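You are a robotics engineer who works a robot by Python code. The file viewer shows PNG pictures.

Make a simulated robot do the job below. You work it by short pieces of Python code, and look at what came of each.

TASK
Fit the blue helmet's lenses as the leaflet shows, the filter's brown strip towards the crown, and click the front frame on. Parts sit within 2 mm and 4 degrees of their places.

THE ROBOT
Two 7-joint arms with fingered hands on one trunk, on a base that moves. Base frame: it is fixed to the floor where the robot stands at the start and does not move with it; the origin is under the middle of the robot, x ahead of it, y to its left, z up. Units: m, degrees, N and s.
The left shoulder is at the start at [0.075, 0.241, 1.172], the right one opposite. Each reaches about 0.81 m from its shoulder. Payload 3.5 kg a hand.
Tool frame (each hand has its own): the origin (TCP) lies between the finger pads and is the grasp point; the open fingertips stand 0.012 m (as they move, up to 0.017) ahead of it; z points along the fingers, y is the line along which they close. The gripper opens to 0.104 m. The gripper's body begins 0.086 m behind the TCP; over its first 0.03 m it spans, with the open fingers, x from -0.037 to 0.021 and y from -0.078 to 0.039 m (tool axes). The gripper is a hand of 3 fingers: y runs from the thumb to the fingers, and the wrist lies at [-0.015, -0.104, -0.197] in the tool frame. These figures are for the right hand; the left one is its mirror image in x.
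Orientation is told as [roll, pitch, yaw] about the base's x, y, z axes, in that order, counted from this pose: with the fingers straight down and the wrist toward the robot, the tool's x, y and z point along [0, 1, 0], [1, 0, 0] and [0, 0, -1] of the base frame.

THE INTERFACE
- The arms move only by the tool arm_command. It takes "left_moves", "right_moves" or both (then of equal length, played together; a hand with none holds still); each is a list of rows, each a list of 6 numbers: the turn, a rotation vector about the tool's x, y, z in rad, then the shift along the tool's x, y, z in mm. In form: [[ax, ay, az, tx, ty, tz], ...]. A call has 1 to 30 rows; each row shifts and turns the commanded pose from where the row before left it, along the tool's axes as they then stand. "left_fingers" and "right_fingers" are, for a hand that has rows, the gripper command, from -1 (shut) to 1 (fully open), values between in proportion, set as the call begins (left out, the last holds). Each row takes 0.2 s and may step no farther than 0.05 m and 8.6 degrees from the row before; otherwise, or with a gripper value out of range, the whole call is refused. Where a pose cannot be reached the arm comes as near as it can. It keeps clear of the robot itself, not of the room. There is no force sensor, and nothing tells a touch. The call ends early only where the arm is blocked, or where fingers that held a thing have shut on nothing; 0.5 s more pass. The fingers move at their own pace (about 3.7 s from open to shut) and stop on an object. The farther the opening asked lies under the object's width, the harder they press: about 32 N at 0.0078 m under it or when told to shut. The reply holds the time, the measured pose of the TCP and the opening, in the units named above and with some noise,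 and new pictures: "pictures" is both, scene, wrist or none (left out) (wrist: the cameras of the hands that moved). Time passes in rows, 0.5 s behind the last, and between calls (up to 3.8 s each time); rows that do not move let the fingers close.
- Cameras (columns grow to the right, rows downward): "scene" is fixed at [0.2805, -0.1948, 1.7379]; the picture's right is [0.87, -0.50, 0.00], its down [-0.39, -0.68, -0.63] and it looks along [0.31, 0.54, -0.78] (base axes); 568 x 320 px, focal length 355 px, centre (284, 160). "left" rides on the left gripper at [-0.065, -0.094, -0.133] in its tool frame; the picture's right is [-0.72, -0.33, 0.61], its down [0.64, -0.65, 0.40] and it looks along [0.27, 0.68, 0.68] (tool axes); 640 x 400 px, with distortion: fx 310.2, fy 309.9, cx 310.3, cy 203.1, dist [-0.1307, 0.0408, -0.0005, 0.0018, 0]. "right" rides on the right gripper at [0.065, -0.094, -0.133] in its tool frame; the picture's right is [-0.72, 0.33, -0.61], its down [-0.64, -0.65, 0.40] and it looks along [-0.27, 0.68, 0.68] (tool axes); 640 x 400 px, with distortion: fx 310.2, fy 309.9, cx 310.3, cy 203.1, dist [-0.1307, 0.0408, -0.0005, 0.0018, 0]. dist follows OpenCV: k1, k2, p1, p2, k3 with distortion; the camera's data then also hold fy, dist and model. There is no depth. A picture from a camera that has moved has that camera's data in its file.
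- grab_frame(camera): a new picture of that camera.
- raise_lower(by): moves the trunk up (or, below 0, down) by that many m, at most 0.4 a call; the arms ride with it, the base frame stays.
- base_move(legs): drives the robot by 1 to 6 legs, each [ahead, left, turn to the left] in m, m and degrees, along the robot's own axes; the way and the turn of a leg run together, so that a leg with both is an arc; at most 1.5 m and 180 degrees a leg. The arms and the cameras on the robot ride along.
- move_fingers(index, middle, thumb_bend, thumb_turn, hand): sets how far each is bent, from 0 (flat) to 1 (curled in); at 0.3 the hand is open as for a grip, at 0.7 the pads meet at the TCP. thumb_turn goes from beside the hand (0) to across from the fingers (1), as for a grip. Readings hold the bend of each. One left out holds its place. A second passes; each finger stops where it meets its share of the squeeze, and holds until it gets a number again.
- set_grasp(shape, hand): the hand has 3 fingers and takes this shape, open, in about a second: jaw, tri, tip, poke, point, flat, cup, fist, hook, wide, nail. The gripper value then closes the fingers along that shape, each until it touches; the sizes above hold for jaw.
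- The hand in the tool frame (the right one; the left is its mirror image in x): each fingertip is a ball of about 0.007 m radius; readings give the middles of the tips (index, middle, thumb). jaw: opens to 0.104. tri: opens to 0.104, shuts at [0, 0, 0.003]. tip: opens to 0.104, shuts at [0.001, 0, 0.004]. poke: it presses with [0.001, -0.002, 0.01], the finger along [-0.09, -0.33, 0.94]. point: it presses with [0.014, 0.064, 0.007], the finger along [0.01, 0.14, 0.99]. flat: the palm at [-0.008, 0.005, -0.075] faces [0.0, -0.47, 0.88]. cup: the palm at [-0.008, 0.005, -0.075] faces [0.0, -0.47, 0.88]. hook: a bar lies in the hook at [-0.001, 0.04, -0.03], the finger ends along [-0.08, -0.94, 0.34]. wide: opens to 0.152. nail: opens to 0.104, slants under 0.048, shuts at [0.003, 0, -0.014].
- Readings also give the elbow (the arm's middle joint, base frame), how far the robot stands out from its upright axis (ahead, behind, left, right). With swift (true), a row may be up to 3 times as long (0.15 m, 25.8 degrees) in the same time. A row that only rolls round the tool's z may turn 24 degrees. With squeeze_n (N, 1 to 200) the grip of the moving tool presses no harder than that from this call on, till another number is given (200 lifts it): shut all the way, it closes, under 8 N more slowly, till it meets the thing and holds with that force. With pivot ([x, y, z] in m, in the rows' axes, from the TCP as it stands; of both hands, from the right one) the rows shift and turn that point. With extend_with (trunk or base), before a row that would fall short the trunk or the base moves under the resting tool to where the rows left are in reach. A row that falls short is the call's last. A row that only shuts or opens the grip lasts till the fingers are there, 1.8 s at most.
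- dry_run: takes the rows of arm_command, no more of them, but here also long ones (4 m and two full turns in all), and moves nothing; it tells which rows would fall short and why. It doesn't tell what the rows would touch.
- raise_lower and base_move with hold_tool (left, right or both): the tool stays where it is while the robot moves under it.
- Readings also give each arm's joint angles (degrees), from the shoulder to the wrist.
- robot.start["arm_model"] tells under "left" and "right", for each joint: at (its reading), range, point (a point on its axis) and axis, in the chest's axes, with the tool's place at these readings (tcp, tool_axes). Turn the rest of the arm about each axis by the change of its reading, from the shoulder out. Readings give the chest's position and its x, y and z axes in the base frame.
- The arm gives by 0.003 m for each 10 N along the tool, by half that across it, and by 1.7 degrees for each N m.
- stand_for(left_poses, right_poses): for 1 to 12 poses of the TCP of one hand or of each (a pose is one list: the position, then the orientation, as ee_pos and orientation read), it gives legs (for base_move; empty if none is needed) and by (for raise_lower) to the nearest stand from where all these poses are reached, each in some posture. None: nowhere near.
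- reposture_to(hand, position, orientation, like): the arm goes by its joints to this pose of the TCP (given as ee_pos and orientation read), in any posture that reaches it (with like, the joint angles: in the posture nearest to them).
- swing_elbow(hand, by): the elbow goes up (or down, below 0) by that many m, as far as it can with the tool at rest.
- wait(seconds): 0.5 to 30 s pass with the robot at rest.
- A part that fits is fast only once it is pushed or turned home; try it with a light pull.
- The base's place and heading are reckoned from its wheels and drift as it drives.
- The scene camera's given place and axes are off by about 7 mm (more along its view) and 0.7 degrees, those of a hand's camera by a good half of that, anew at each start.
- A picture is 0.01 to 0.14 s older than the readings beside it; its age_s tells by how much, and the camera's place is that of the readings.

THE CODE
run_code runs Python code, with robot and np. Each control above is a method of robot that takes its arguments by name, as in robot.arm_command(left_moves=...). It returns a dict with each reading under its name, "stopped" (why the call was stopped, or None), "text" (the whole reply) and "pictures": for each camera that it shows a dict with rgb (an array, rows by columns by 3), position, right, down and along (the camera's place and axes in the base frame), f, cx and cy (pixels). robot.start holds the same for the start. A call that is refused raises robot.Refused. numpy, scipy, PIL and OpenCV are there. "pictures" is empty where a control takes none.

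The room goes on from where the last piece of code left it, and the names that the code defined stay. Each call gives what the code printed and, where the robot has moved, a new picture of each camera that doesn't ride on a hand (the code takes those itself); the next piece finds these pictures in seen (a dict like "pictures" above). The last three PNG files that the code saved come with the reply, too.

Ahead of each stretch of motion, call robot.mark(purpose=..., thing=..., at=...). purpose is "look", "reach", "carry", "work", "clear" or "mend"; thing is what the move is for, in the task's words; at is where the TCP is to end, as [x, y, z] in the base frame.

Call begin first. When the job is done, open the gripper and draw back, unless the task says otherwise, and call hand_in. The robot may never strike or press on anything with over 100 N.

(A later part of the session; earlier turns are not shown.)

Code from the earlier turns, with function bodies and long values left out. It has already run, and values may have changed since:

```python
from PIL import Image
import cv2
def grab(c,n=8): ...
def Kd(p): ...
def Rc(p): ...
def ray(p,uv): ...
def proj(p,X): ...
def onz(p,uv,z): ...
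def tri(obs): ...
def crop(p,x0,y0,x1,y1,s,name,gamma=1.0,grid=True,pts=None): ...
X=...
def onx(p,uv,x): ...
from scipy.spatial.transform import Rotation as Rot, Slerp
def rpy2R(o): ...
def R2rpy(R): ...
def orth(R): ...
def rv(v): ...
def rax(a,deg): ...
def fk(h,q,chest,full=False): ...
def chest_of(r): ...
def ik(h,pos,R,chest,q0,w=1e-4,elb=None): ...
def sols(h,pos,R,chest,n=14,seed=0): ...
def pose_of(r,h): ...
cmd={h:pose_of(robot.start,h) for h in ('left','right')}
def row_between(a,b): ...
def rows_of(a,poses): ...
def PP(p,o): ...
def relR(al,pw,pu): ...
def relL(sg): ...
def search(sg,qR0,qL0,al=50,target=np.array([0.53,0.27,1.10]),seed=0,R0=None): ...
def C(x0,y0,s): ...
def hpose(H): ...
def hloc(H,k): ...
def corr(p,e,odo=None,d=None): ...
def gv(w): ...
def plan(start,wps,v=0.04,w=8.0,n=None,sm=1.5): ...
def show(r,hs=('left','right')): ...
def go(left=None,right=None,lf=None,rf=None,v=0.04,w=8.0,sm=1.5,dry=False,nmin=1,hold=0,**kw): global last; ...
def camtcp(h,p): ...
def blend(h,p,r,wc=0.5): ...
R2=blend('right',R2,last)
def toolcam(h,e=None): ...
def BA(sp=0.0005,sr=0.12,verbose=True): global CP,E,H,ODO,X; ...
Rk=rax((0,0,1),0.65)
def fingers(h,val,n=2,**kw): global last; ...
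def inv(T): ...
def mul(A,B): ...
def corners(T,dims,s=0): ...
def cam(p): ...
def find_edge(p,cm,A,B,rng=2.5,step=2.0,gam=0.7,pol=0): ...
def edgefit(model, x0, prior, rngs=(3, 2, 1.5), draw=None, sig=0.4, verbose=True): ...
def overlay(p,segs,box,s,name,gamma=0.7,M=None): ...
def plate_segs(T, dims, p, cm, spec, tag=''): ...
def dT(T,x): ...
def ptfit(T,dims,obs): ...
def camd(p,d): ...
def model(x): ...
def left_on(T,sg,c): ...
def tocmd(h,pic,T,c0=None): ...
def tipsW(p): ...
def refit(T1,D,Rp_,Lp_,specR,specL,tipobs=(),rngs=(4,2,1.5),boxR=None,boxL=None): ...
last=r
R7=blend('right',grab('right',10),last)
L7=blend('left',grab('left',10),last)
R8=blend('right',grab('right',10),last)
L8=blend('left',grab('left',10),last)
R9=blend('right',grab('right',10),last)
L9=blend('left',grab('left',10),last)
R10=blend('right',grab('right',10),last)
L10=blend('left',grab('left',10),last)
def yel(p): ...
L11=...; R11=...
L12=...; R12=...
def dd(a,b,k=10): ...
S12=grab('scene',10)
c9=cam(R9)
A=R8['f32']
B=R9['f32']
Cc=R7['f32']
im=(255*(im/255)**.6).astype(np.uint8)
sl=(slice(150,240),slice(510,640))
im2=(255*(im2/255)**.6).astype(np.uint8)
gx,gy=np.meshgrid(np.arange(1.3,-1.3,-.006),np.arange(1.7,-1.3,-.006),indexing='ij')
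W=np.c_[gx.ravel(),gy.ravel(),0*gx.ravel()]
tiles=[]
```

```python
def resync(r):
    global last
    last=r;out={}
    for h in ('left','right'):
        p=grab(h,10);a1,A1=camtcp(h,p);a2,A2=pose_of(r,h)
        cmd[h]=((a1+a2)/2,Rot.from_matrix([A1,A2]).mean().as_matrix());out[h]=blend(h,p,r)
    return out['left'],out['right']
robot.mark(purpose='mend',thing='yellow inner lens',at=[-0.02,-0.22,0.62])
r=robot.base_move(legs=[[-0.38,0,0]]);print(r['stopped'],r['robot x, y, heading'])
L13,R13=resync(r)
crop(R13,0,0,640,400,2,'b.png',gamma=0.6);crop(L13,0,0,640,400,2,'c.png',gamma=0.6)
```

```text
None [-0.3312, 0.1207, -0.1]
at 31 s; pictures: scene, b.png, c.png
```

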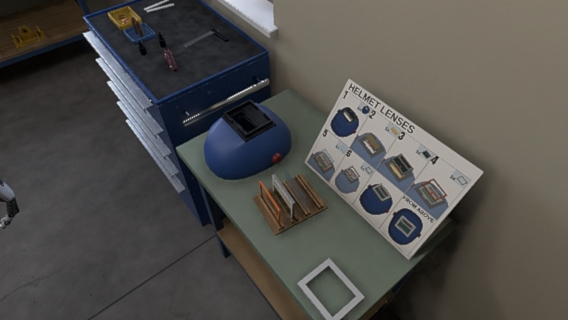

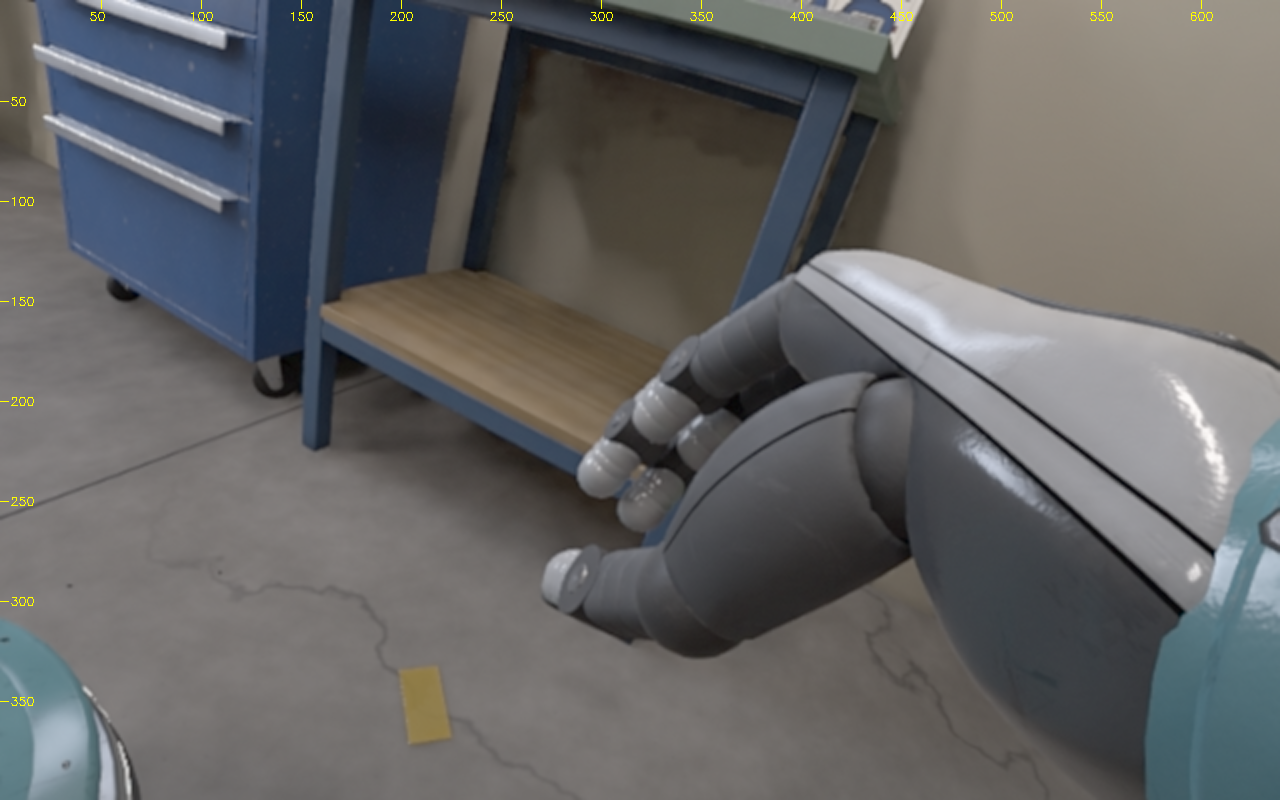

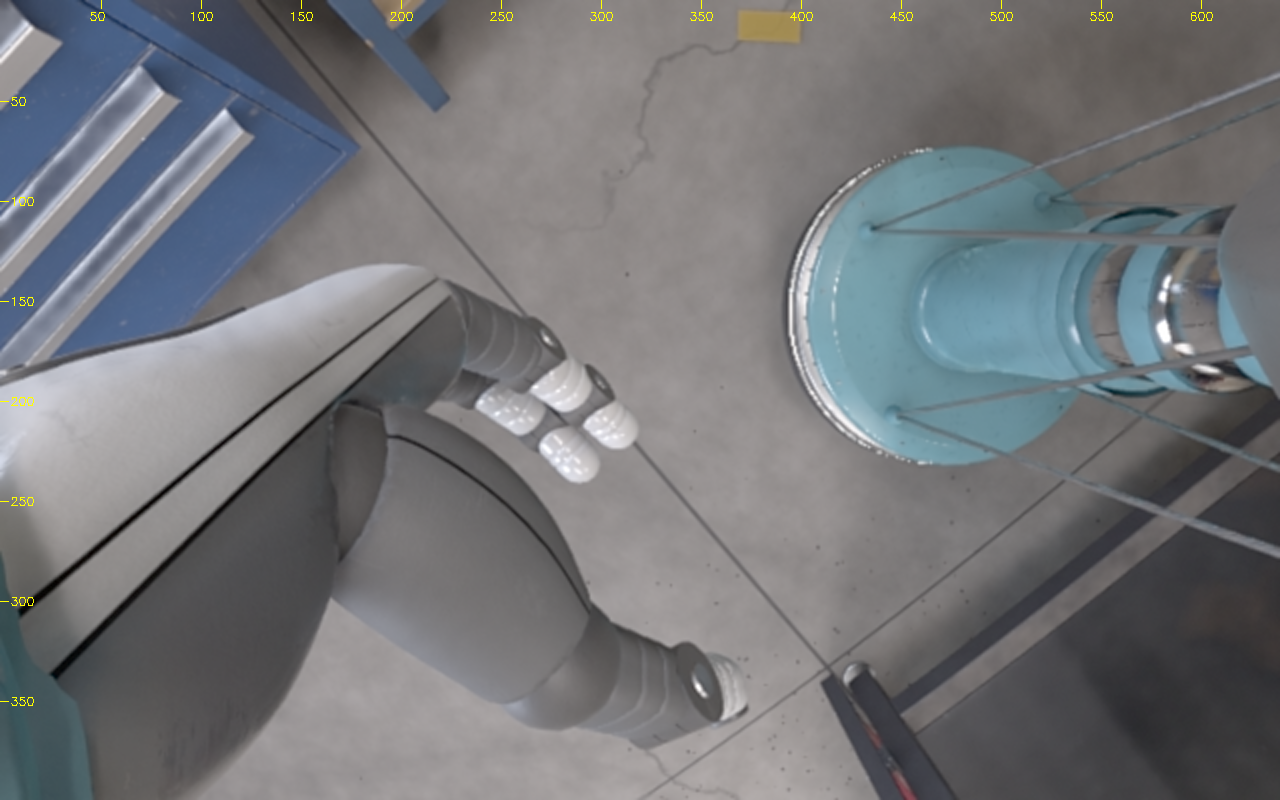

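```python
for u in ((199.5,334),(218,332.5),(225,368),(204,372)): print(onz(cam(R13),u,0.002))
for u in ((368,4.5),(398.5,6),(399.5,21),(368.5,19.5)): print(onz(cam(L13),u,0.002))
print(last['text'])
for z in (0.18,0.16,0.14,0.12,0.10,0.08):
    print(z,robot.stand_for(right_poses=[[0.0,-0.2,z,0,28,0]])['text'].replace('\n',' '))
for z in (0.15,0.10,0.05,0.01):
    print(z,robot.dry_run(right_moves=rows_of(cmd['right'],[PP((-0.18,-0.2,z),(0,28,0))]))['text'])
```

```text
[0.2156 0.119  0.002 ]
[0.256  0.0914 0.002 ]
[0.1987 0.0005 0.002 ]
[0.1546 0.0261 0.002 ]
[0.2592 0.0898 0.002 ]
[ 0.2014 -0.0004  0.002 ]
[0.1544 0.0235 0.002 ]
[0.2131 0.1154 0.002 ]
time: 30.7
left_ee_pos: [-0.1612, 0.559, 0.9515]
left_orientation: [-15.2, 49.8, 0.1]
left_grip_width: 0.0707
left_shape: jaw
left_bend: [0.43, 0.43, 0.43, 0.99]
left_fingertips: [[-0.0068, 0.042, 0.0036], [0.011, 0.0423, 0.0039], [0.0, -0.0431, 0.003]]
left_joint angles: [84.2, 115.9, -85.2, 125.6, 104.2, -89.0, 19.0]
left_elbow: [-0.3618, 0.6438, 1.2038]
right_ee_pos: [-0.0427, -0.2191, 0.6214]
right_orientation: [30.4, -20.0, 20.0]
right_grip_width: 0.0183
right_shape: jaw
right_bend: [0.63, 0.63, 0.63, 1.0]
right_fingertips: [[0.0059, 0.0168, 0.0042], [-0.0106, 0.0165, 0.004], [0.0002, -0.018, 0.0032]]
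right_joint angles: [33.4, 61.2, -107.5, 67.3, -129.5, -54.5, -144.7]
right_elbow: [-0.1917, -0.3732, 1.0135]
trunk travel left (down, up): [-0.269, 0.485]
robot x, y, heading: [-0.3312, 0.1207, -0.1]
stands out: [0.344, 0.24, 0.584, 0.564]
chest position: [-0.2772, 0.1188, 1.1739]
chest axes: [[0.9882, 0.0024, -0.1531], [-0.0025, 1.0, 0.0], [0.1531, 0.0004, 0.9882]]
0.18 legs: None by: None
0.16 legs: None by: None
0.14 legs: None by: None
0.12 legs: None by: None
0.1 legs: None by: None
0.08 legs: None by: None
0.15 right hand would fall short: row 1 (row 1: the arm is stretched; short by 0.322 m and 38.0 degrees; the last pose is in reach with the trunk moved by -0.25 m; with extend_with the robot looks for a place from which the rows are in reach)
right fingertips at the last pose, as now bent (base frame): [[-0.167, -0.194, 0.139], [-0.168, -0.211, 0.14], [-0.197, -0.2, 0.157]]
0.1 right hand would fall short: row 1 (row 1: the arm is stretched; short by 0.384 m and 41.0 degrees; no clear posture reaches the last pose from here; with extend_with the robot looks for a place from which the rows are in reach)
right fingertips at the last pose, as now bent (base frame): [[-0.167, -0.194, 0.089], [-0.168, -0.211, 0.09], [-0.197, -0.2, 0.107]]
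0.05 right hand would fall short: row 1 (row 1: the arm is stretched; short by 0.441 m and 44.0 degrees; no clear posture reaches the last pose from here; with extend_with the robot looks for a place from which the rows are in reach)
right fingertips at the last pose, as now bent (base frame): [[-0.167, -0.194, 0.039], [-0.168, -0.211, 0.04], [-0.197, -0.2, 0.057]]
0.01 right hand would fall short: row 1 (row 1: the arm is stretched; short by 0.488 m and 46.0 degrees; no clear posture reaches the last pose from here; with extend_with the robot looks for a place from which the rows are in reach)
right fingertips at the last pose, as now bent (base frame): [[-0.167, -0.194, -0.001], [-0.168, -0.211, 0.0], [-0.197, -0.2, 0.017]]
at 31 s; pictures: scene
```

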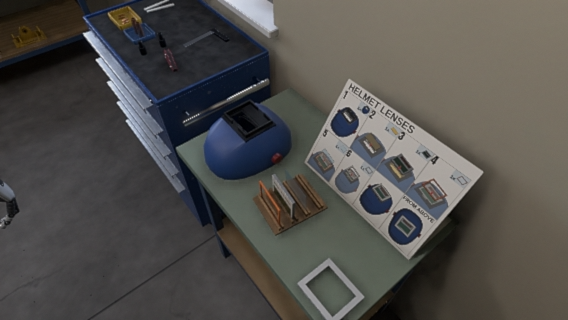

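```python
import time,re
t0=time.time()
for x in (-0.35,-0.25,-0.15,-0.05,0.05,0.15):
    o=[]
    for z in (0.11,0.12,0.13,0.15,0.18,0.22):
        t=robot.dry_run(right_moves=rows_of(cmd['right'],[PP((x,-0.18,z),(0,28,0))]))['text']
        m=re.search(r'trunk moved by (\S+)',t);o.append((z,m.group(1) if m else ('base' if 'with the base' in t else None)))
        if m: break
    print(x,o)
print(time.time()-t0)
S13=grab('scene',10);crop(S13,80,0,280,110,8,'a.png',gamma=0.6);crop(R9,60,0,220,160,8,'b.png',gamma=0.7)
```

```text
-0.35 [(0.11, None), (0.12, None), (0.13, None), (0.15, '-0.25')]
-0.25 [(0.11, None), (0.12, None), (0.13, '-0.25')]
-0.15 [(0.11, None), (0.12, '-0.25')]
-0.05 [(0.11, None), (0.12, None), (0.13, '-0.25')]
0.05 [(0.11, None), (0.12, None), (0.13, None), (0.15, '-0.25')]
0.15 [(0.11, None), (0.12, None), (0.13, None), (0.15, None), (0.18, None), (0.22, '-0.25')]
12.883317470550537
at 31 s; pictures: scene, a.png, b.png
```

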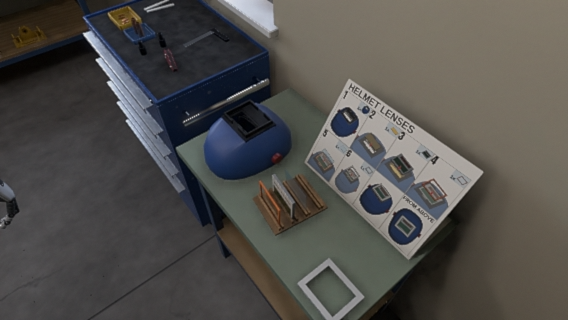

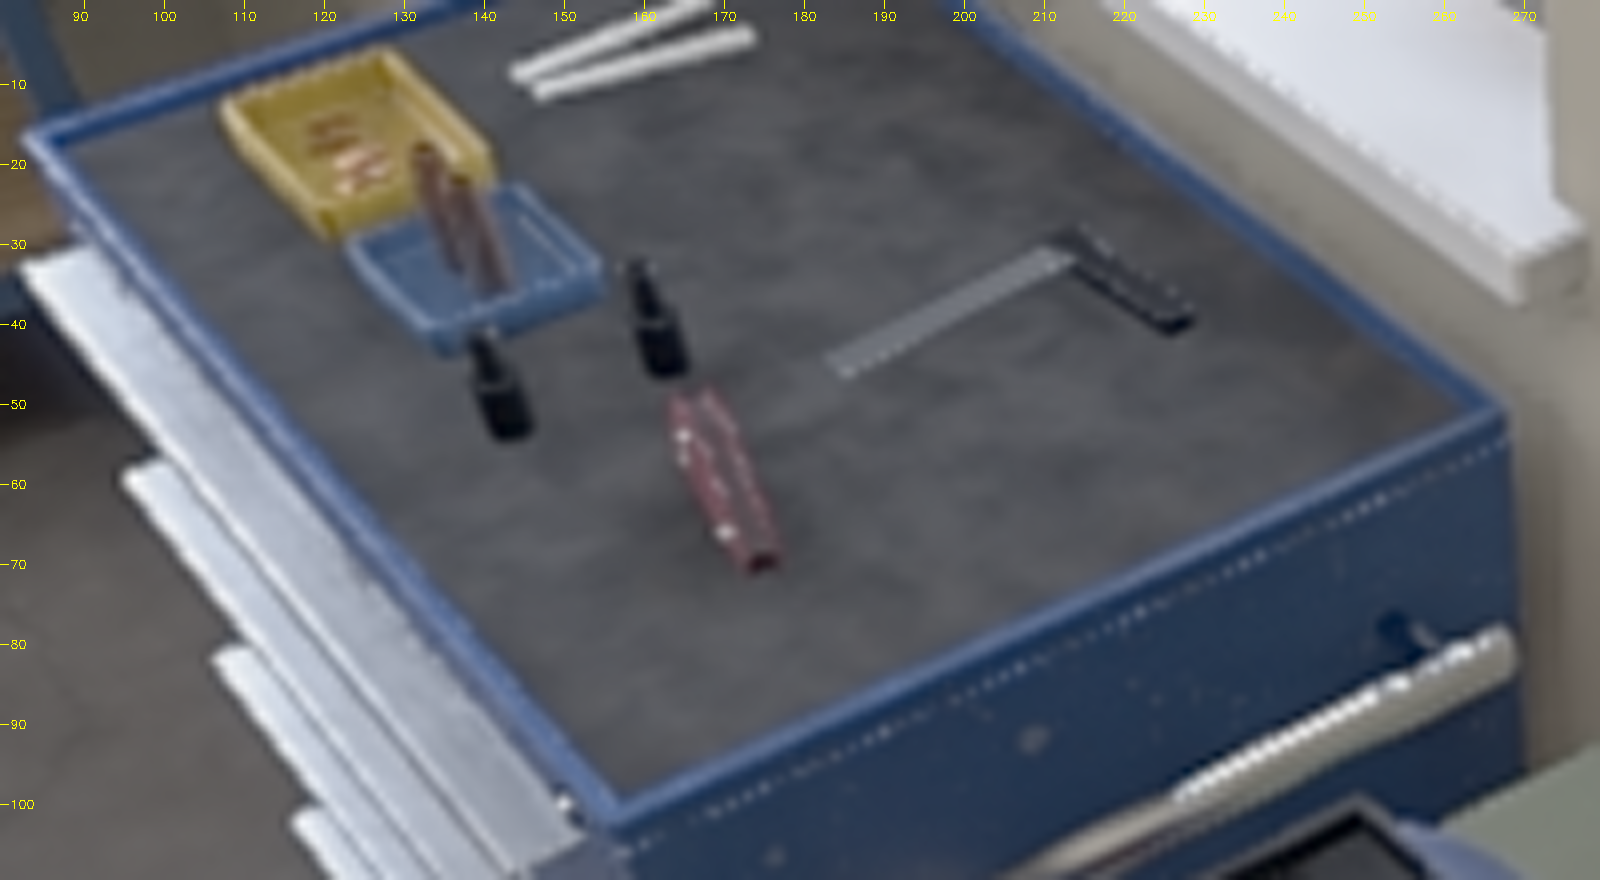

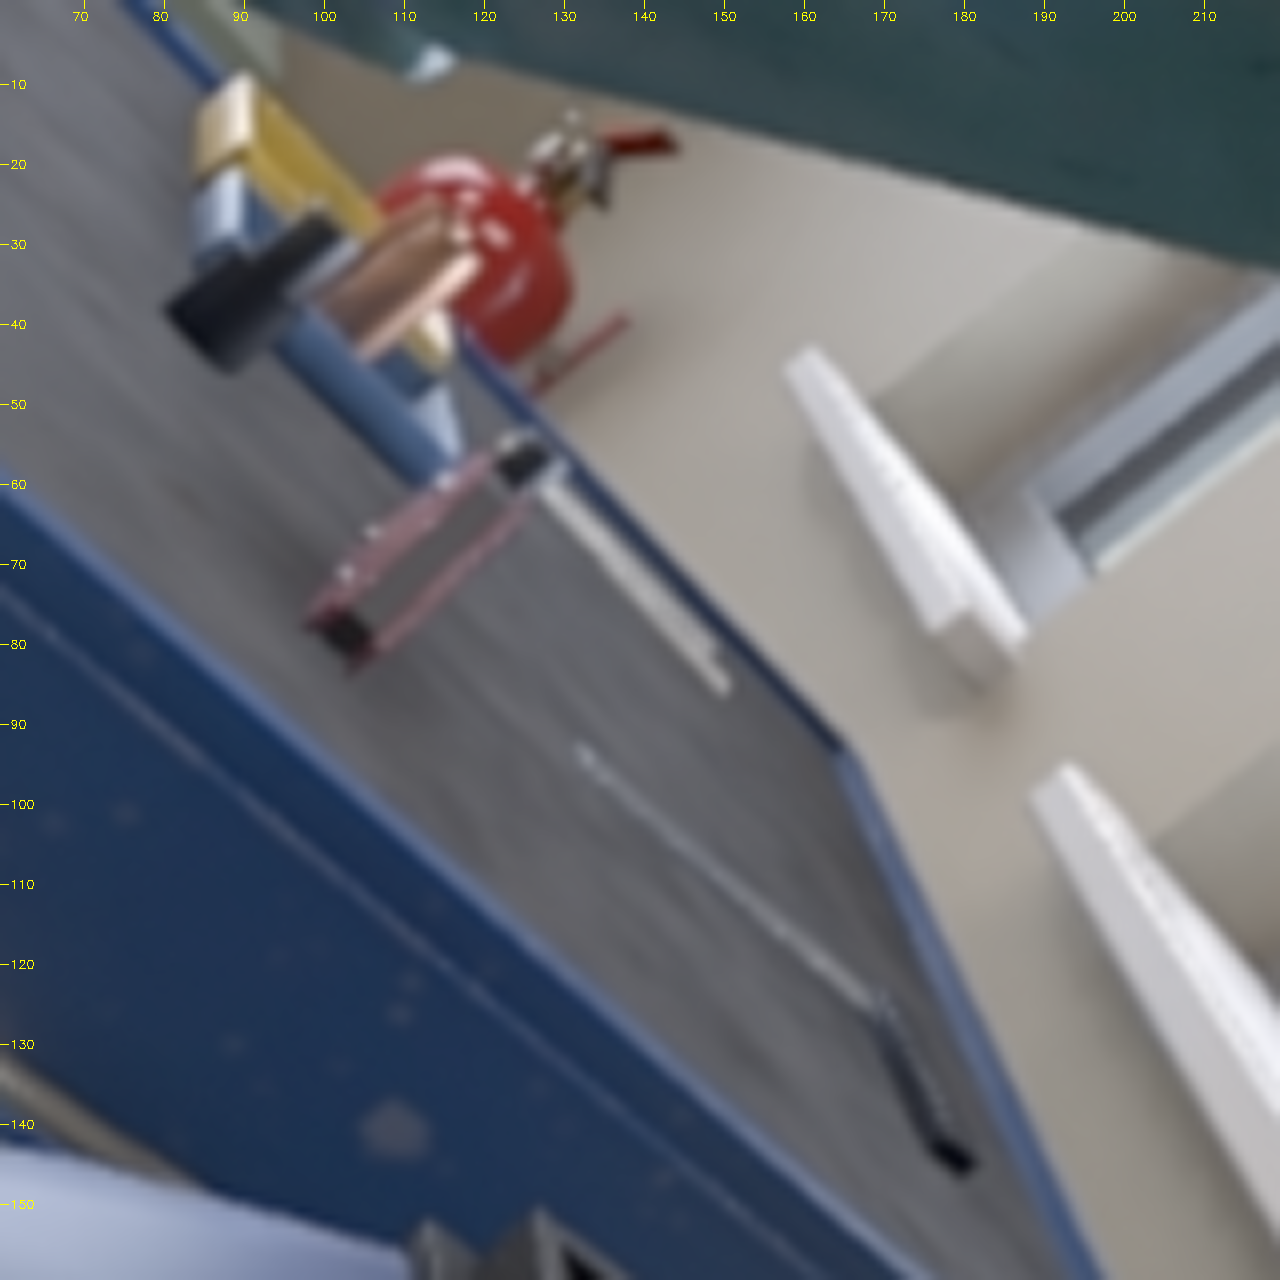

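```python
robot.mark(purpose='mend',thing='yellow inner lens',at=[-0.04,-0.22,0.35])
try:
    r=robot.raise_lower(by=-0.269)
except robot.Refused as e:
    print(e);r=robot.raise_lower(by=-0.268)
print(r['text'])
L14,R14=resync(r)
chL=chest_of(r)
for h in ('left','right'):
    p,R,J=fk(h,r[h+'_joint angles'],chL,True);print(p,J[1])
    q=np.array(r[h+'_joint angles'])
    for e in (2,5,10,15,20,25):
        q[3]=e;J=fk(h,q,chL,True)[2];print(e,round(float(np.linalg.norm(J[5]-J[1])),4),end='; ')
crop(R14,0,0,640,400,2,'b.png',gamma=0.6);crop(L14,0,0,640,400,2,'c.png',gamma=0.6)
```

```text
time: 34.5
left_ee_pos: [-0.1609, 0.5594, 0.6829]
left_orientation: [-15.2, 50.0, 0.1]
left_grip_width: 0.0707
left_shape: jaw
left_bend: [0.43, 0.43, 0.43, 0.99]
left_fingertips: [[-0.0068, 0.042, 0.0036], [0.011, 0.0423, 0.0039], [0.0, -0.0431, 0.003]]
left_joint angles: [64.3, 142.9, -80.4, 135.8, 116.5, -57.6, -6.9]
left_elbow: [-0.2753, 0.5658, 1.0789]
right_ee_pos: [-0.0424, -0.2198, 0.3528]
right_orientation: [30.3, -19.9, 19.9]
right_grip_width: 0.0183
right_shape: jaw
right_bend: [0.63, 0.63, 0.63, 1.0]
right_fingertips: [[0.0059, 0.0168, 0.0042], [-0.0106, 0.0165, 0.004], [0.0002, -0.018, 0.0032]]
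right_joint angles: [17.0, 65.9, -74.3, 74.4, -141.0, -55.5, -151.1]
right_elbow: [-0.1658, -0.3879, 0.7474]
trunk travel left (down, up): [0.0, 0.754]
robot x, y, heading: [-0.3317, 0.1207, -0.1]
stands out: [0.356, 0.24, 0.556, 0.574]
chest position: [-0.1628, 0.1185, 0.9055]
chest axes: [[0.8806, 0.0022, -0.4738], [-0.0025, 1.0, 0.0], [0.4738, 0.0012, 0.8806]]
[-0.1615  0.5581  0.6817] [-0.1458  0.359   0.896 ]
2 0.5809; 5 0.582; 10 0.5828; 15 0.5826; 20 0.5812; 25 0.5787; [-0.0426 -0.2193  0.3525] [-0.1446 -0.122   0.896 ]
2 0.5809; 5 0.582; 10 0.5828; 15 0.5826; 20 0.5812; 25 0.5787;
at 35 s; pictures: scene, b.png, c.png
```

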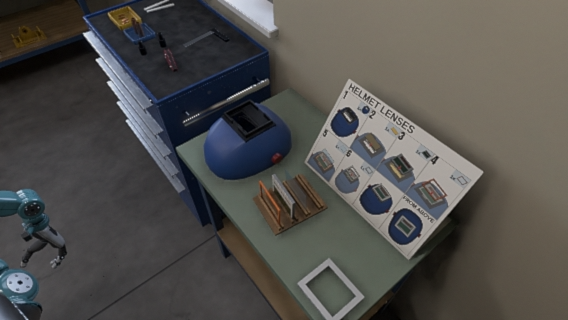

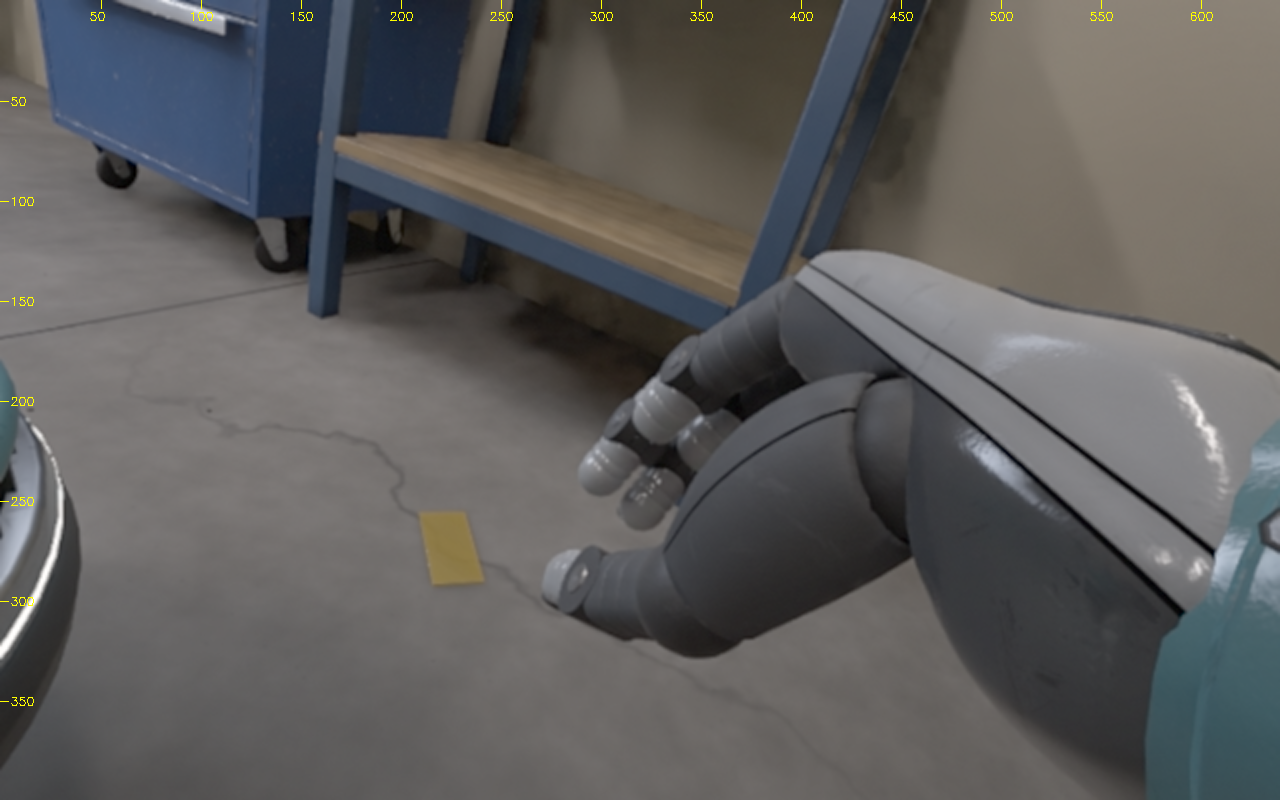

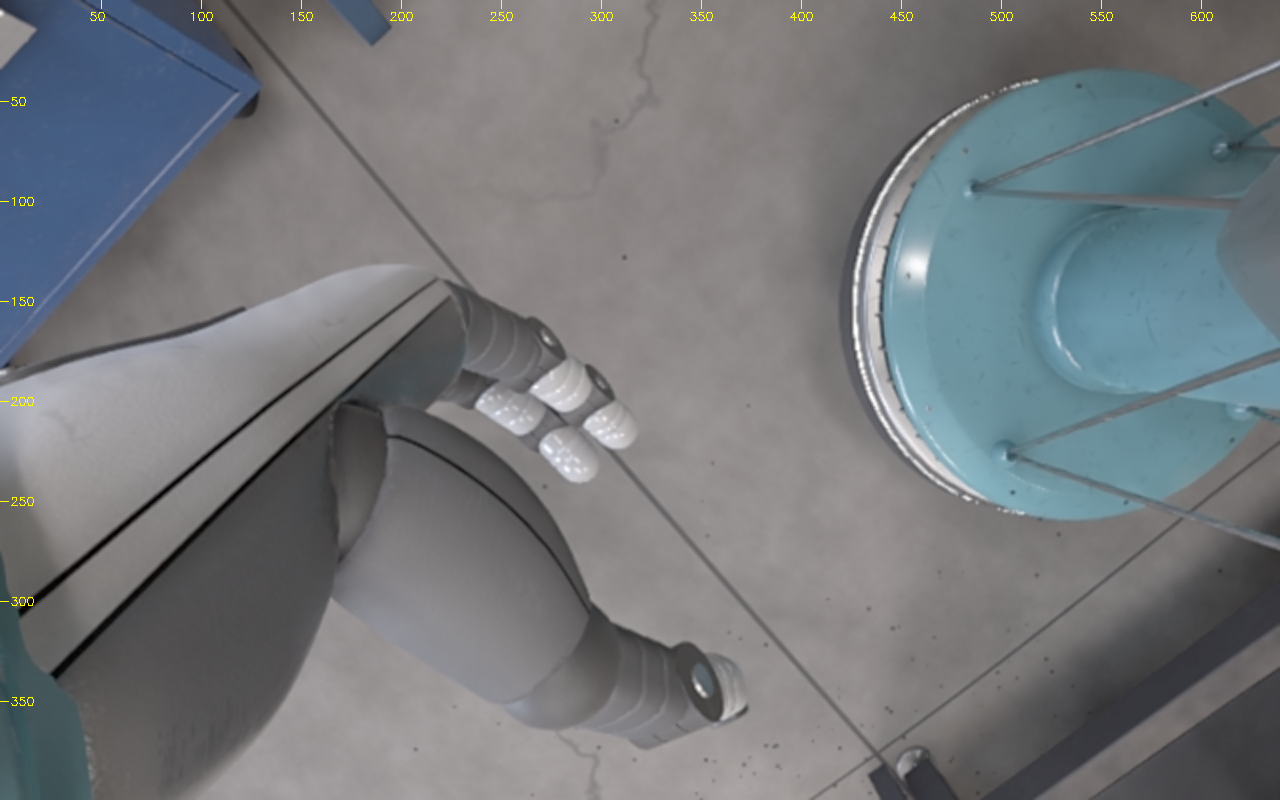

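```python
Bc=np.array([-0.3317,0.1190,0])
def margin(h,T,ch):
    S=ch[0]+ch[1]@np.array([0.02,0.2405*(1 if h=='left' else -1),0]);W=T[0]+T[1]@np.array([0.015*(1 if h=='left' else -1),-0.104,-0.197])
    return 0.5828-np.linalg.norm(W-S)
def tong(h,tip,V,beta,pitch,lat,hh):
    s=1 if h=='right' else -1
    Rt=rpy2R((s*V,pitch,0));R=rpy2R((s*(V+beta),pitch,0))
    return (np.array(tip)-Rt@np.array([s*lat,0.004,hh]),R)
for xp in (0.25,0.27,0.29):
  for s in (0.03,0.05,0.07):
    TR=tong('right',Bc+[xp,s-0.054,0],-2,4,13,0.0855,0.1195);TL=tong('left',Bc+[xp,s+0.054,0],-5,10,13,0.072,0.105)
    print(xp,s,round(margin('right',TR,chL)*1e3,1),round(margin('left',TL,chL)*1e3,1))
for xp in (0.25,0.27):
    s=0.05
    TR=tong('right',Bc+[xp,s-0.054,0],-2,4,13,0.0855,0.1195);TL=tong('left',Bc+[xp,s+0.054,0],-5,10,13,0.072,0.105)
    up=np.array([0.12,0,0.3]);u2=np.array([0.03,0,0.08])
    print(robot.dry_run(right_moves=rows_of(cmd['right'],[(TR[0]+up,TR[1]),(TR[0]+u2,TR[1]),TR]),left_moves=rows_of(cmd['left'],[(TL[0]+up,TL[1]),(TL[0]+u2,TL[1]),TL]))['text'])
```

```text
0.25 0.03 9.5 5.1
0.25 0.05 5.2 6.9
0.25 0.07 0.2 8.0
0.27 0.03 8.1 3.8
0.27 0.05 3.8 5.6
0.27 0.07 -1.1 6.7
0.29 0.03 6.1 1.8
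0.29 0.05 1.8 3.6
0.29 0.07 -3.2 4.7
left hand would fall short: row 1, 2, 3 (row 1: joint 4 at its end (1 is at the shoulder); short by 0.372 m and 32.0 degrees; no clear posture reaches the last pose from here; with extend_with the robot looks for a place from which the rows are in reach)
right hand would fall short: row 1, 2, 3 (row 1: joint 5, 7 at its end (1 is at the shoulder); short by 0.1 m and 17.0 degrees; no clear posture reaches the last pose from here; with extend_with the robot looks for a place from which the rows are in reach)
left fingertips at the last pose, as now bent (base frame): [[-0.016, 0.279, 0.096], [-0.016, 0.296, 0.094], [-0.099, 0.285, 0.115]]
right fingertips at the last pose, as now bent (base frame): [[-0.043, 0.04, 0.114], [-0.044, 0.023, 0.113], [-0.076, 0.034, 0.122]]
left hand would fall short: row 1, 2 (row 1: joint 4 at its end (1 is at the shoulder); short by 0.382 m and 33.0 degrees; another posture of the arm reaches the last pose; with extend_with the robot looks for a place from which the rows are in reach)
right hand would fall short: row 1, 2, 3 (row 1: joint 5, 7 at its end (1 is at the shoulder); short by 0.101 m and 16.0 degrees; another posture of the arm reaches the last pose; with extend_with the robot looks for a place from which the rows are in reach)
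left fingertips at the last pose, as now bent (base frame): [[0.004, 0.279, 0.096], [0.004, 0.296, 0.094], [-0.079, 0.285, 0.115]]
right fingertips at the last pose, as now bent (base frame): [[-0.023, 0.04, 0.114], [-0.024, 0.023, 0.113], [-0.057, 0.034, 0.122]]
at 35 s; pictures: scene
```

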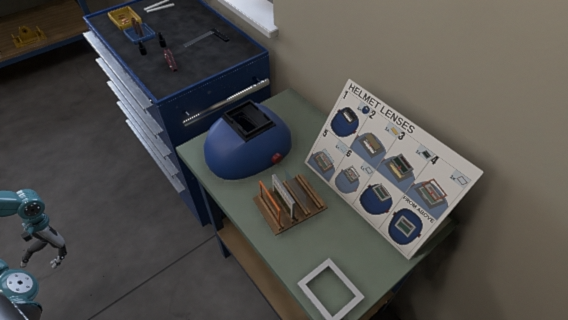

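```python
robot.mark(purpose='mend',thing='yellow inner lens',at=[0.42,0.05,1.06])
r=robot.raise_lower(by=0.269);print(r['stopped'],r['chest position'],r['left_joint angles'],r['right_joint angles'])
L15,R15=resync(r)
r=go(left=[PP((0.14,0.42,1.12),(-55,0,0))],right=[PP((0.02,-0.26,0.88),(15,0,0)),PP((0.14,0.0,1.06),(55,0,0))],v=0.045)
```

```text
None [-0.2781, 0.117, 1.1757] [39.7, 123.4, -59.9, 125.9, 116.5, -65.7, 10.4] [11.6, 60.7, -71.7, 66.5, -152.9, -48.0, -133.4]
16 rows t 44.6 stopped None
  left [0.1406 0.4213 1.121 ] [-55.0, 0.4, 0.3] err mm [0.6 1.3 1. ] deg [-0.   0.4  0.3] w 0.0707 q [52.9, 89.6, -34.2, 110.3, 127.3, -45.0, 28.9] 
    tips [[-0.0068, 0.042, 0.0036], [0.011, 0.0423, 0.0039], [0.0, -0.0431, 0.003]] bend [0.43, 0.43, 0.43, 0.99]
  right [0.1408 0.0027 1.0589] [54.7, 0.2, 0.2] err mm [ 0.8  2.7 -1.1] deg [-0.3  0.2  0.2] w 0.0183 q [108.0, 69.4, -102.9, 130.0, -117.6, 25.4, -82.0] 
    tips [[0.0059, 0.0168, 0.0042], [-0.0106, 0.0165, 0.004], [0.0002, -0.018, 0.0032]] bend [0.63, 0.63, 0.63, 1.0]
at 45 s; pictures: scene
```

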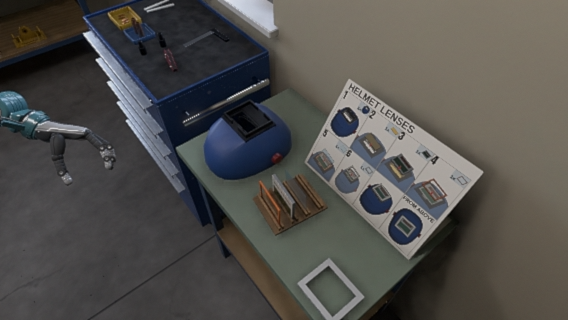

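```python
r=robot.base_move(legs=[[0.29,0,0]]);print(r['stopped'],r['robot x, y, heading'])
L16,R16=resync(r)
crop(R16,0,0,640,400,2,'b.png',gamma=0.7,pts=proj(cam(R16),[X[k] for k in X]));crop(L16,0,0,640,400,2,'c.png',gamma=0.7,pts=proj(cam(L16),[X[k] for k in X]))
```

```text
None [-0.0416, 0.1211, 0.3]
at 47 s; pictures: scene, b.png, c.png
```

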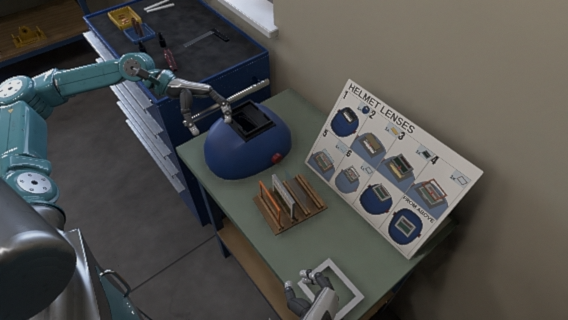

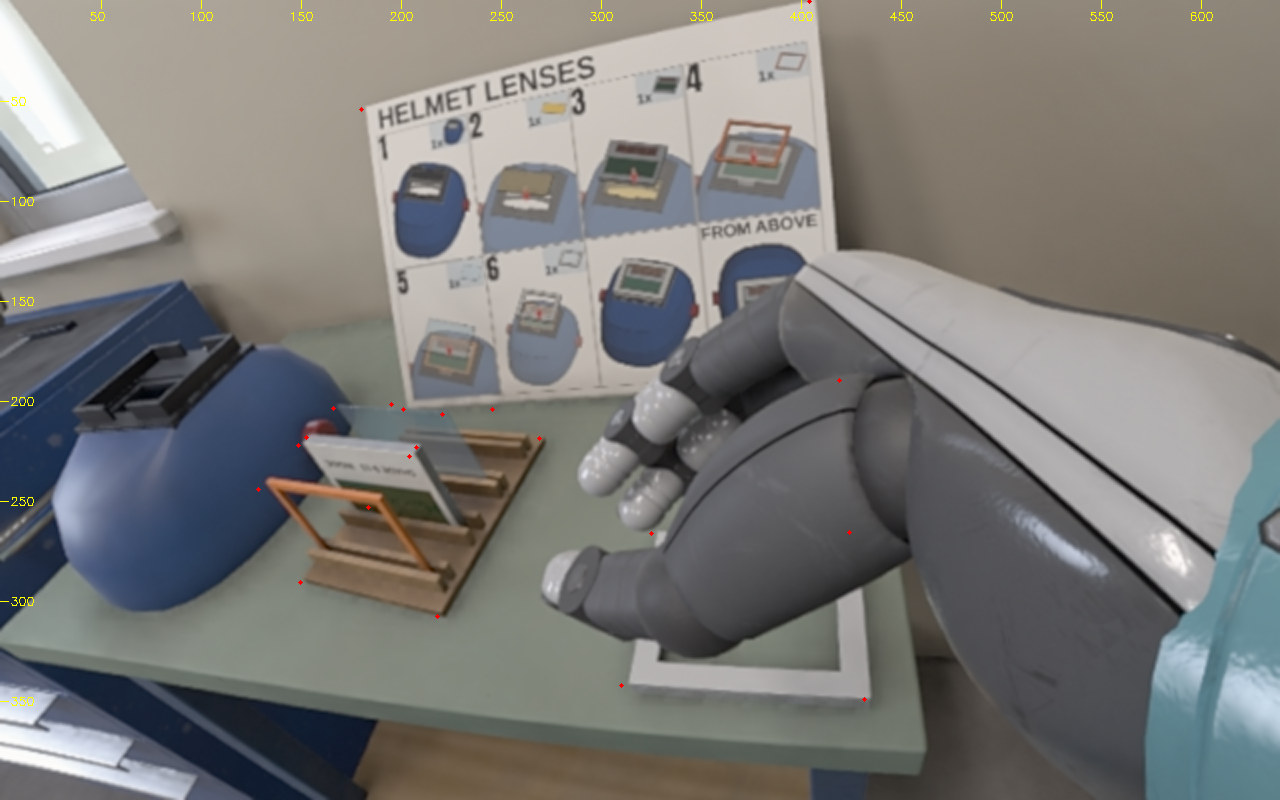

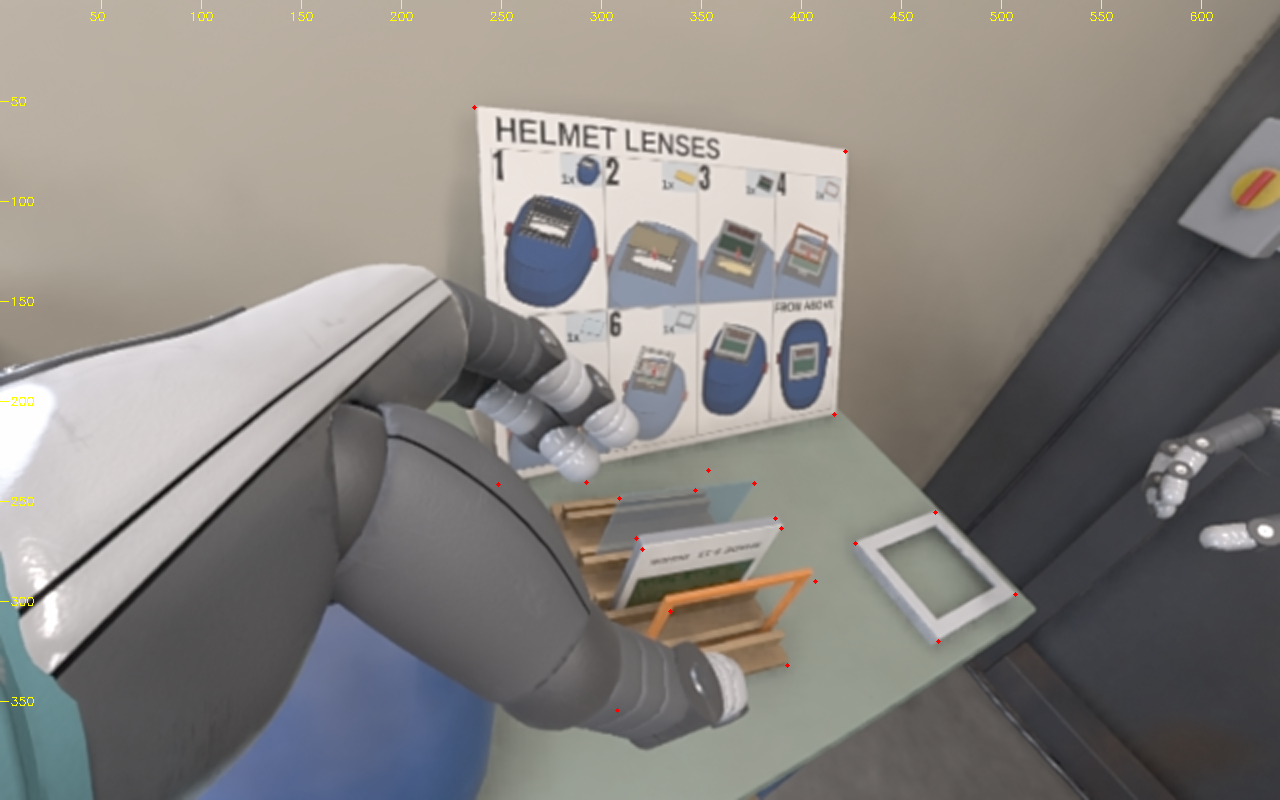

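```python
def onplane(cm,uv,P0,n):
    v=ray(cm,uv);return cm['position']+v*((P0-cm['position'])@n)/(v@n)
c=C(260,160,6);a,A=R2['tool']
for nm,u,xx in (('DIP',c(745,263),.014),('PIP',c(832,185),.016),('thumbIP',c(878,484),.009),('thumbMCP',c(1055,455),.002)):
    print(nm,(A.T@(onplane(CP['L2'],u,a+xx*A[:,0],A[:,0])-a)*1e3).round(1))
DF=(0.009,0.110,0.090)
TF=(np.array([0.5463,0.276,0.9023]),Rk@rax((0,1,0),1.7))
Rf=Rk@rpy2R((80,0,0))
pickF=np.array([0.5455,0.230,0.925])
robot.mark(purpose='mend',thing='filter, to serve as a tong for the fallen lens',at=pickF.tolist())
r=go(right=[PP((0.52,0.10,0.98),(72,0,0)),(pickF-0.055*Rf[:,2],Rf)],left=[PP((0.53,0.36,1.06),(-75,0,0))],lf=gv(0.026))
R17=blend('right',grab('right',10),last);L17=blend('left',grab('left',10),last)
crop(R17,0,100,400,400,4,'b.png',gamma=0.7,pts=proj(cam(R17),np.r_[corners(TF,DF,1),corners(TF,DF,-1)]));crop(L17,0,0,640,400,2,'c.png',gamma=0.7,pts=proj(cam(L17),np.r_[corners(TF,DF,1),corners(TF,DF,-1)]))
```

```text
DIP [14.  26.9 -9.9]
PIP [ 16.   33.9 -34.5]
thumbIP [  9.  -29.4 -16.7]
thumbMCP [  2.  -37.1 -52.1]
8 rows t 49.0 stopped None
  left [0.5306 0.3591 1.0607] [-75.2, -0.1, -0.1] err mm [ 0.6 -0.9  0.7] deg [-0.2 -0.1 -0.1] w 0.0253 q [50.0, 60.0, -36.0, 90.6, 127.4, -40.1, 20.3] 
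    tips [[-0.0066, 0.0197, 0.0039], [0.012, 0.02, 0.0043], [0.0002, -0.0213, 0.0028]] bend [0.6, 0.6, 0.61, 1.0]
  right [0.5461 0.1785 0.9369] [80.1, 0.0, 0.6] err mm [-0.   2.7  2.3] deg [ 0.1  0.  -0. ] w 0.0183 q [61.3, 25.8, -74.5, 81.7, -141.7, 1.0, -76.8] 
    tips [[0.0059, 0.0168, 0.0042], [-0.0106, 0.0165, 0.004], [0.0002, -0.018, 0.0032]] bend [0.63, 0.63, 0.63, 1.0]
at 49 s; pictures: scene, b.png, c.png
```

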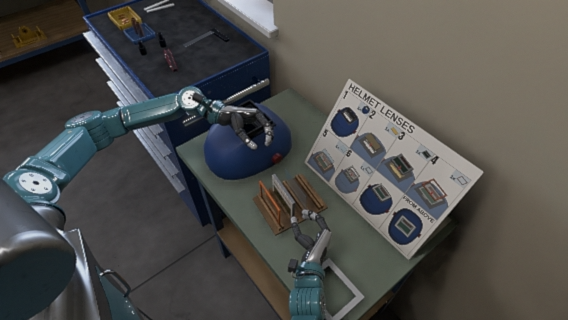

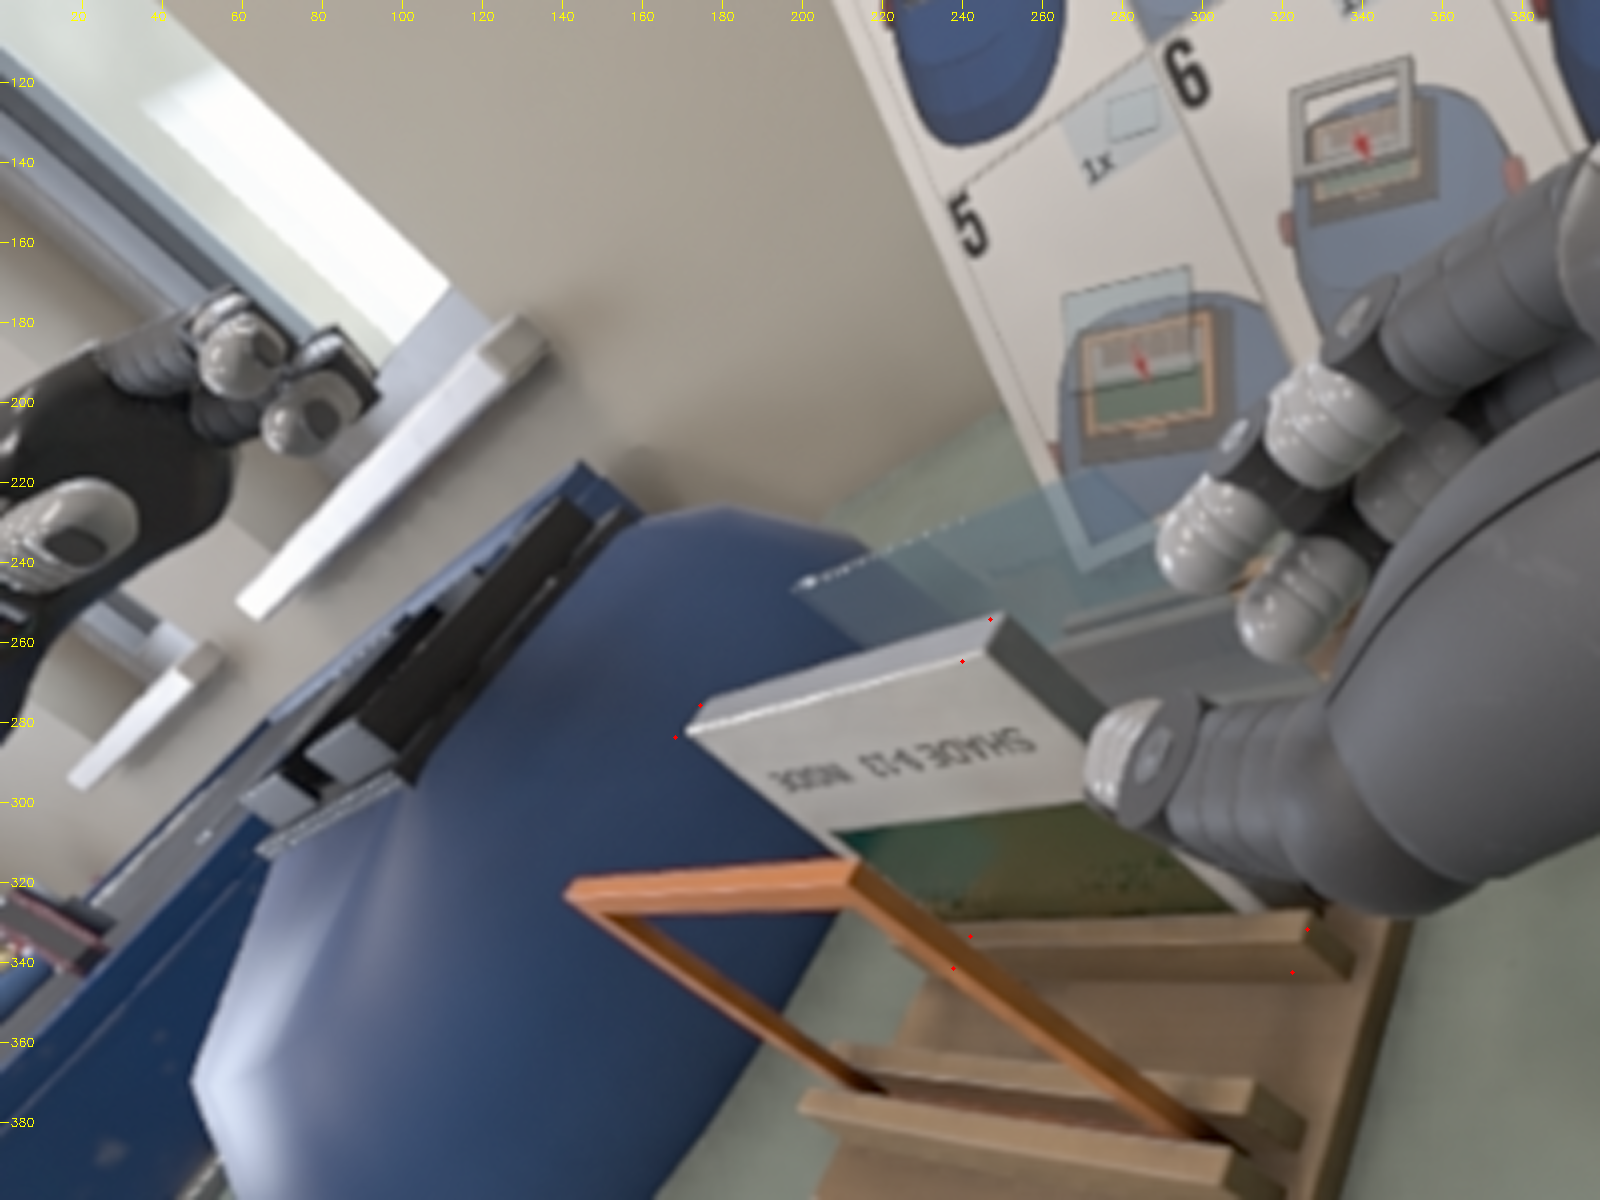

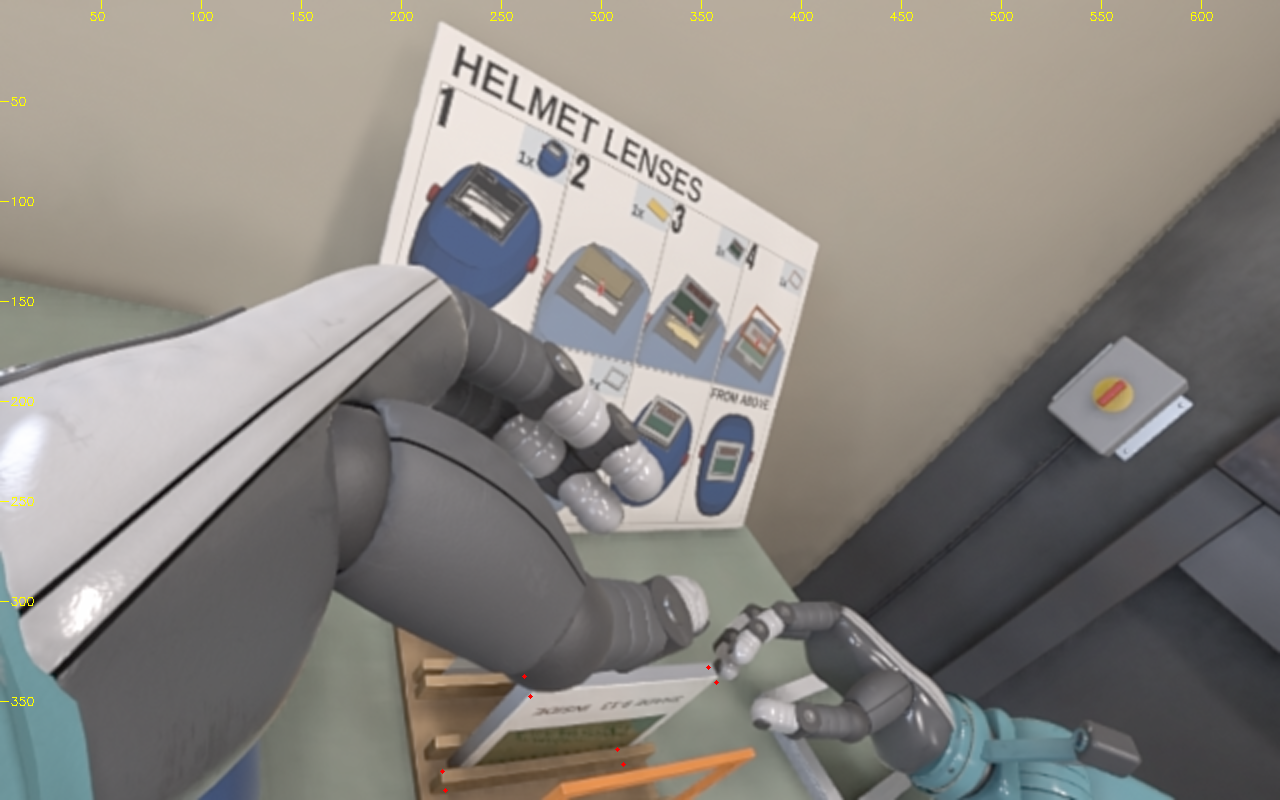

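```python
for p in (R17,L17): print(((p['raw'][0]-cmd[p['hand']][0])*1e3).round(1),np.degrees(Rot.from_matrix(p['raw'][1]@cmd[p['hand']][1].T).as_rotvec()).round(2))
c=C(0,100,4)
def fit1(T1,D,views,pw=(10,10,10,10,10,10),dw=(.01,.01,.01),rngs=(3,2,1.5),boxes=None,extra=None):
    # views: [(pic,spec)], the first is the reference, the second may shift a little
    def model(x):
        T=dT(T1,x[:6]);d=np.array(D)+x[6:9]/1000;o=[]
        for i,(p,sp) in enumerate(views): o+=plate_segs(T,d,p,cam(p) if i==0 else camd(p,x[9:15]),sp,p['hand'][0].upper())
        return o
    x,sd,M=edgefit(model,np.zeros(15),lambda x:np.r_[x[:6]/np.array(pw),x[6:9]/np.array(dw),x[9:12]/1.2,x[12:15]/0.25,extra(dT(T1,x[:6])) if extra else []],rngs)
    print(x.round(2),sd[:9].round(2))
    if boxes:
        for (p,sp),b,nm in zip(views,boxes,('a.png','b.png')): overlay(p,model(x),b,4,nm,M=M)
    return dT(T1,x[:6])
T1=(TF[0]+np.array([0.0015,-0.002,0]),TF[1])
TF2=fit1(T1,DF,[(R17,[('top',.03,.97),('left',.45,.97),('right',.03,.28),('right',.03,.35,-1),('right',.62,.8,-1)]),(L17,[('top',.3,.9),('right',.1,.8),('left',.2,.85)])],pw=(3,3,1.5,.3,.5,.4),dw=(1,.2,.01),boxes=[(140,220,360,360),(200,300,400,400)])
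print(TF2[0],Rot.from_matrix(TF2[1]).as_rotvec(degrees=True))
```

```text
[-0.   3.6  2.9] [ 0.1   0.05 -0.06]
[-0.3  0.6  0.5] [-0.1  -0.09 -0.29]
Rtop:36/0.05/0.14 Rleft:22/0.11/0.10 Rright:15/-0.09/0.03 Rright:16/0.11/0.12 Rright:8/0.69/0.23 Ltop:16/0.03/0.00 Lright:21/0.10/0.11 Lleft:19/0.09/0.08
[ 0.94 -0.93  0.07  0.04 -1.1   0.27 -0.68  0.11  0.    0.5   0.79  0.42 -0.04 -0.03 -0.17] [0.63 1.22 0.47 0.21 0.24 0.18 0.19 0.19 0.01]
[0.5488 0.2731 0.9023] [0.0388 0.5955 0.9243]
at 49 s; pictures: a.png, b.png
```

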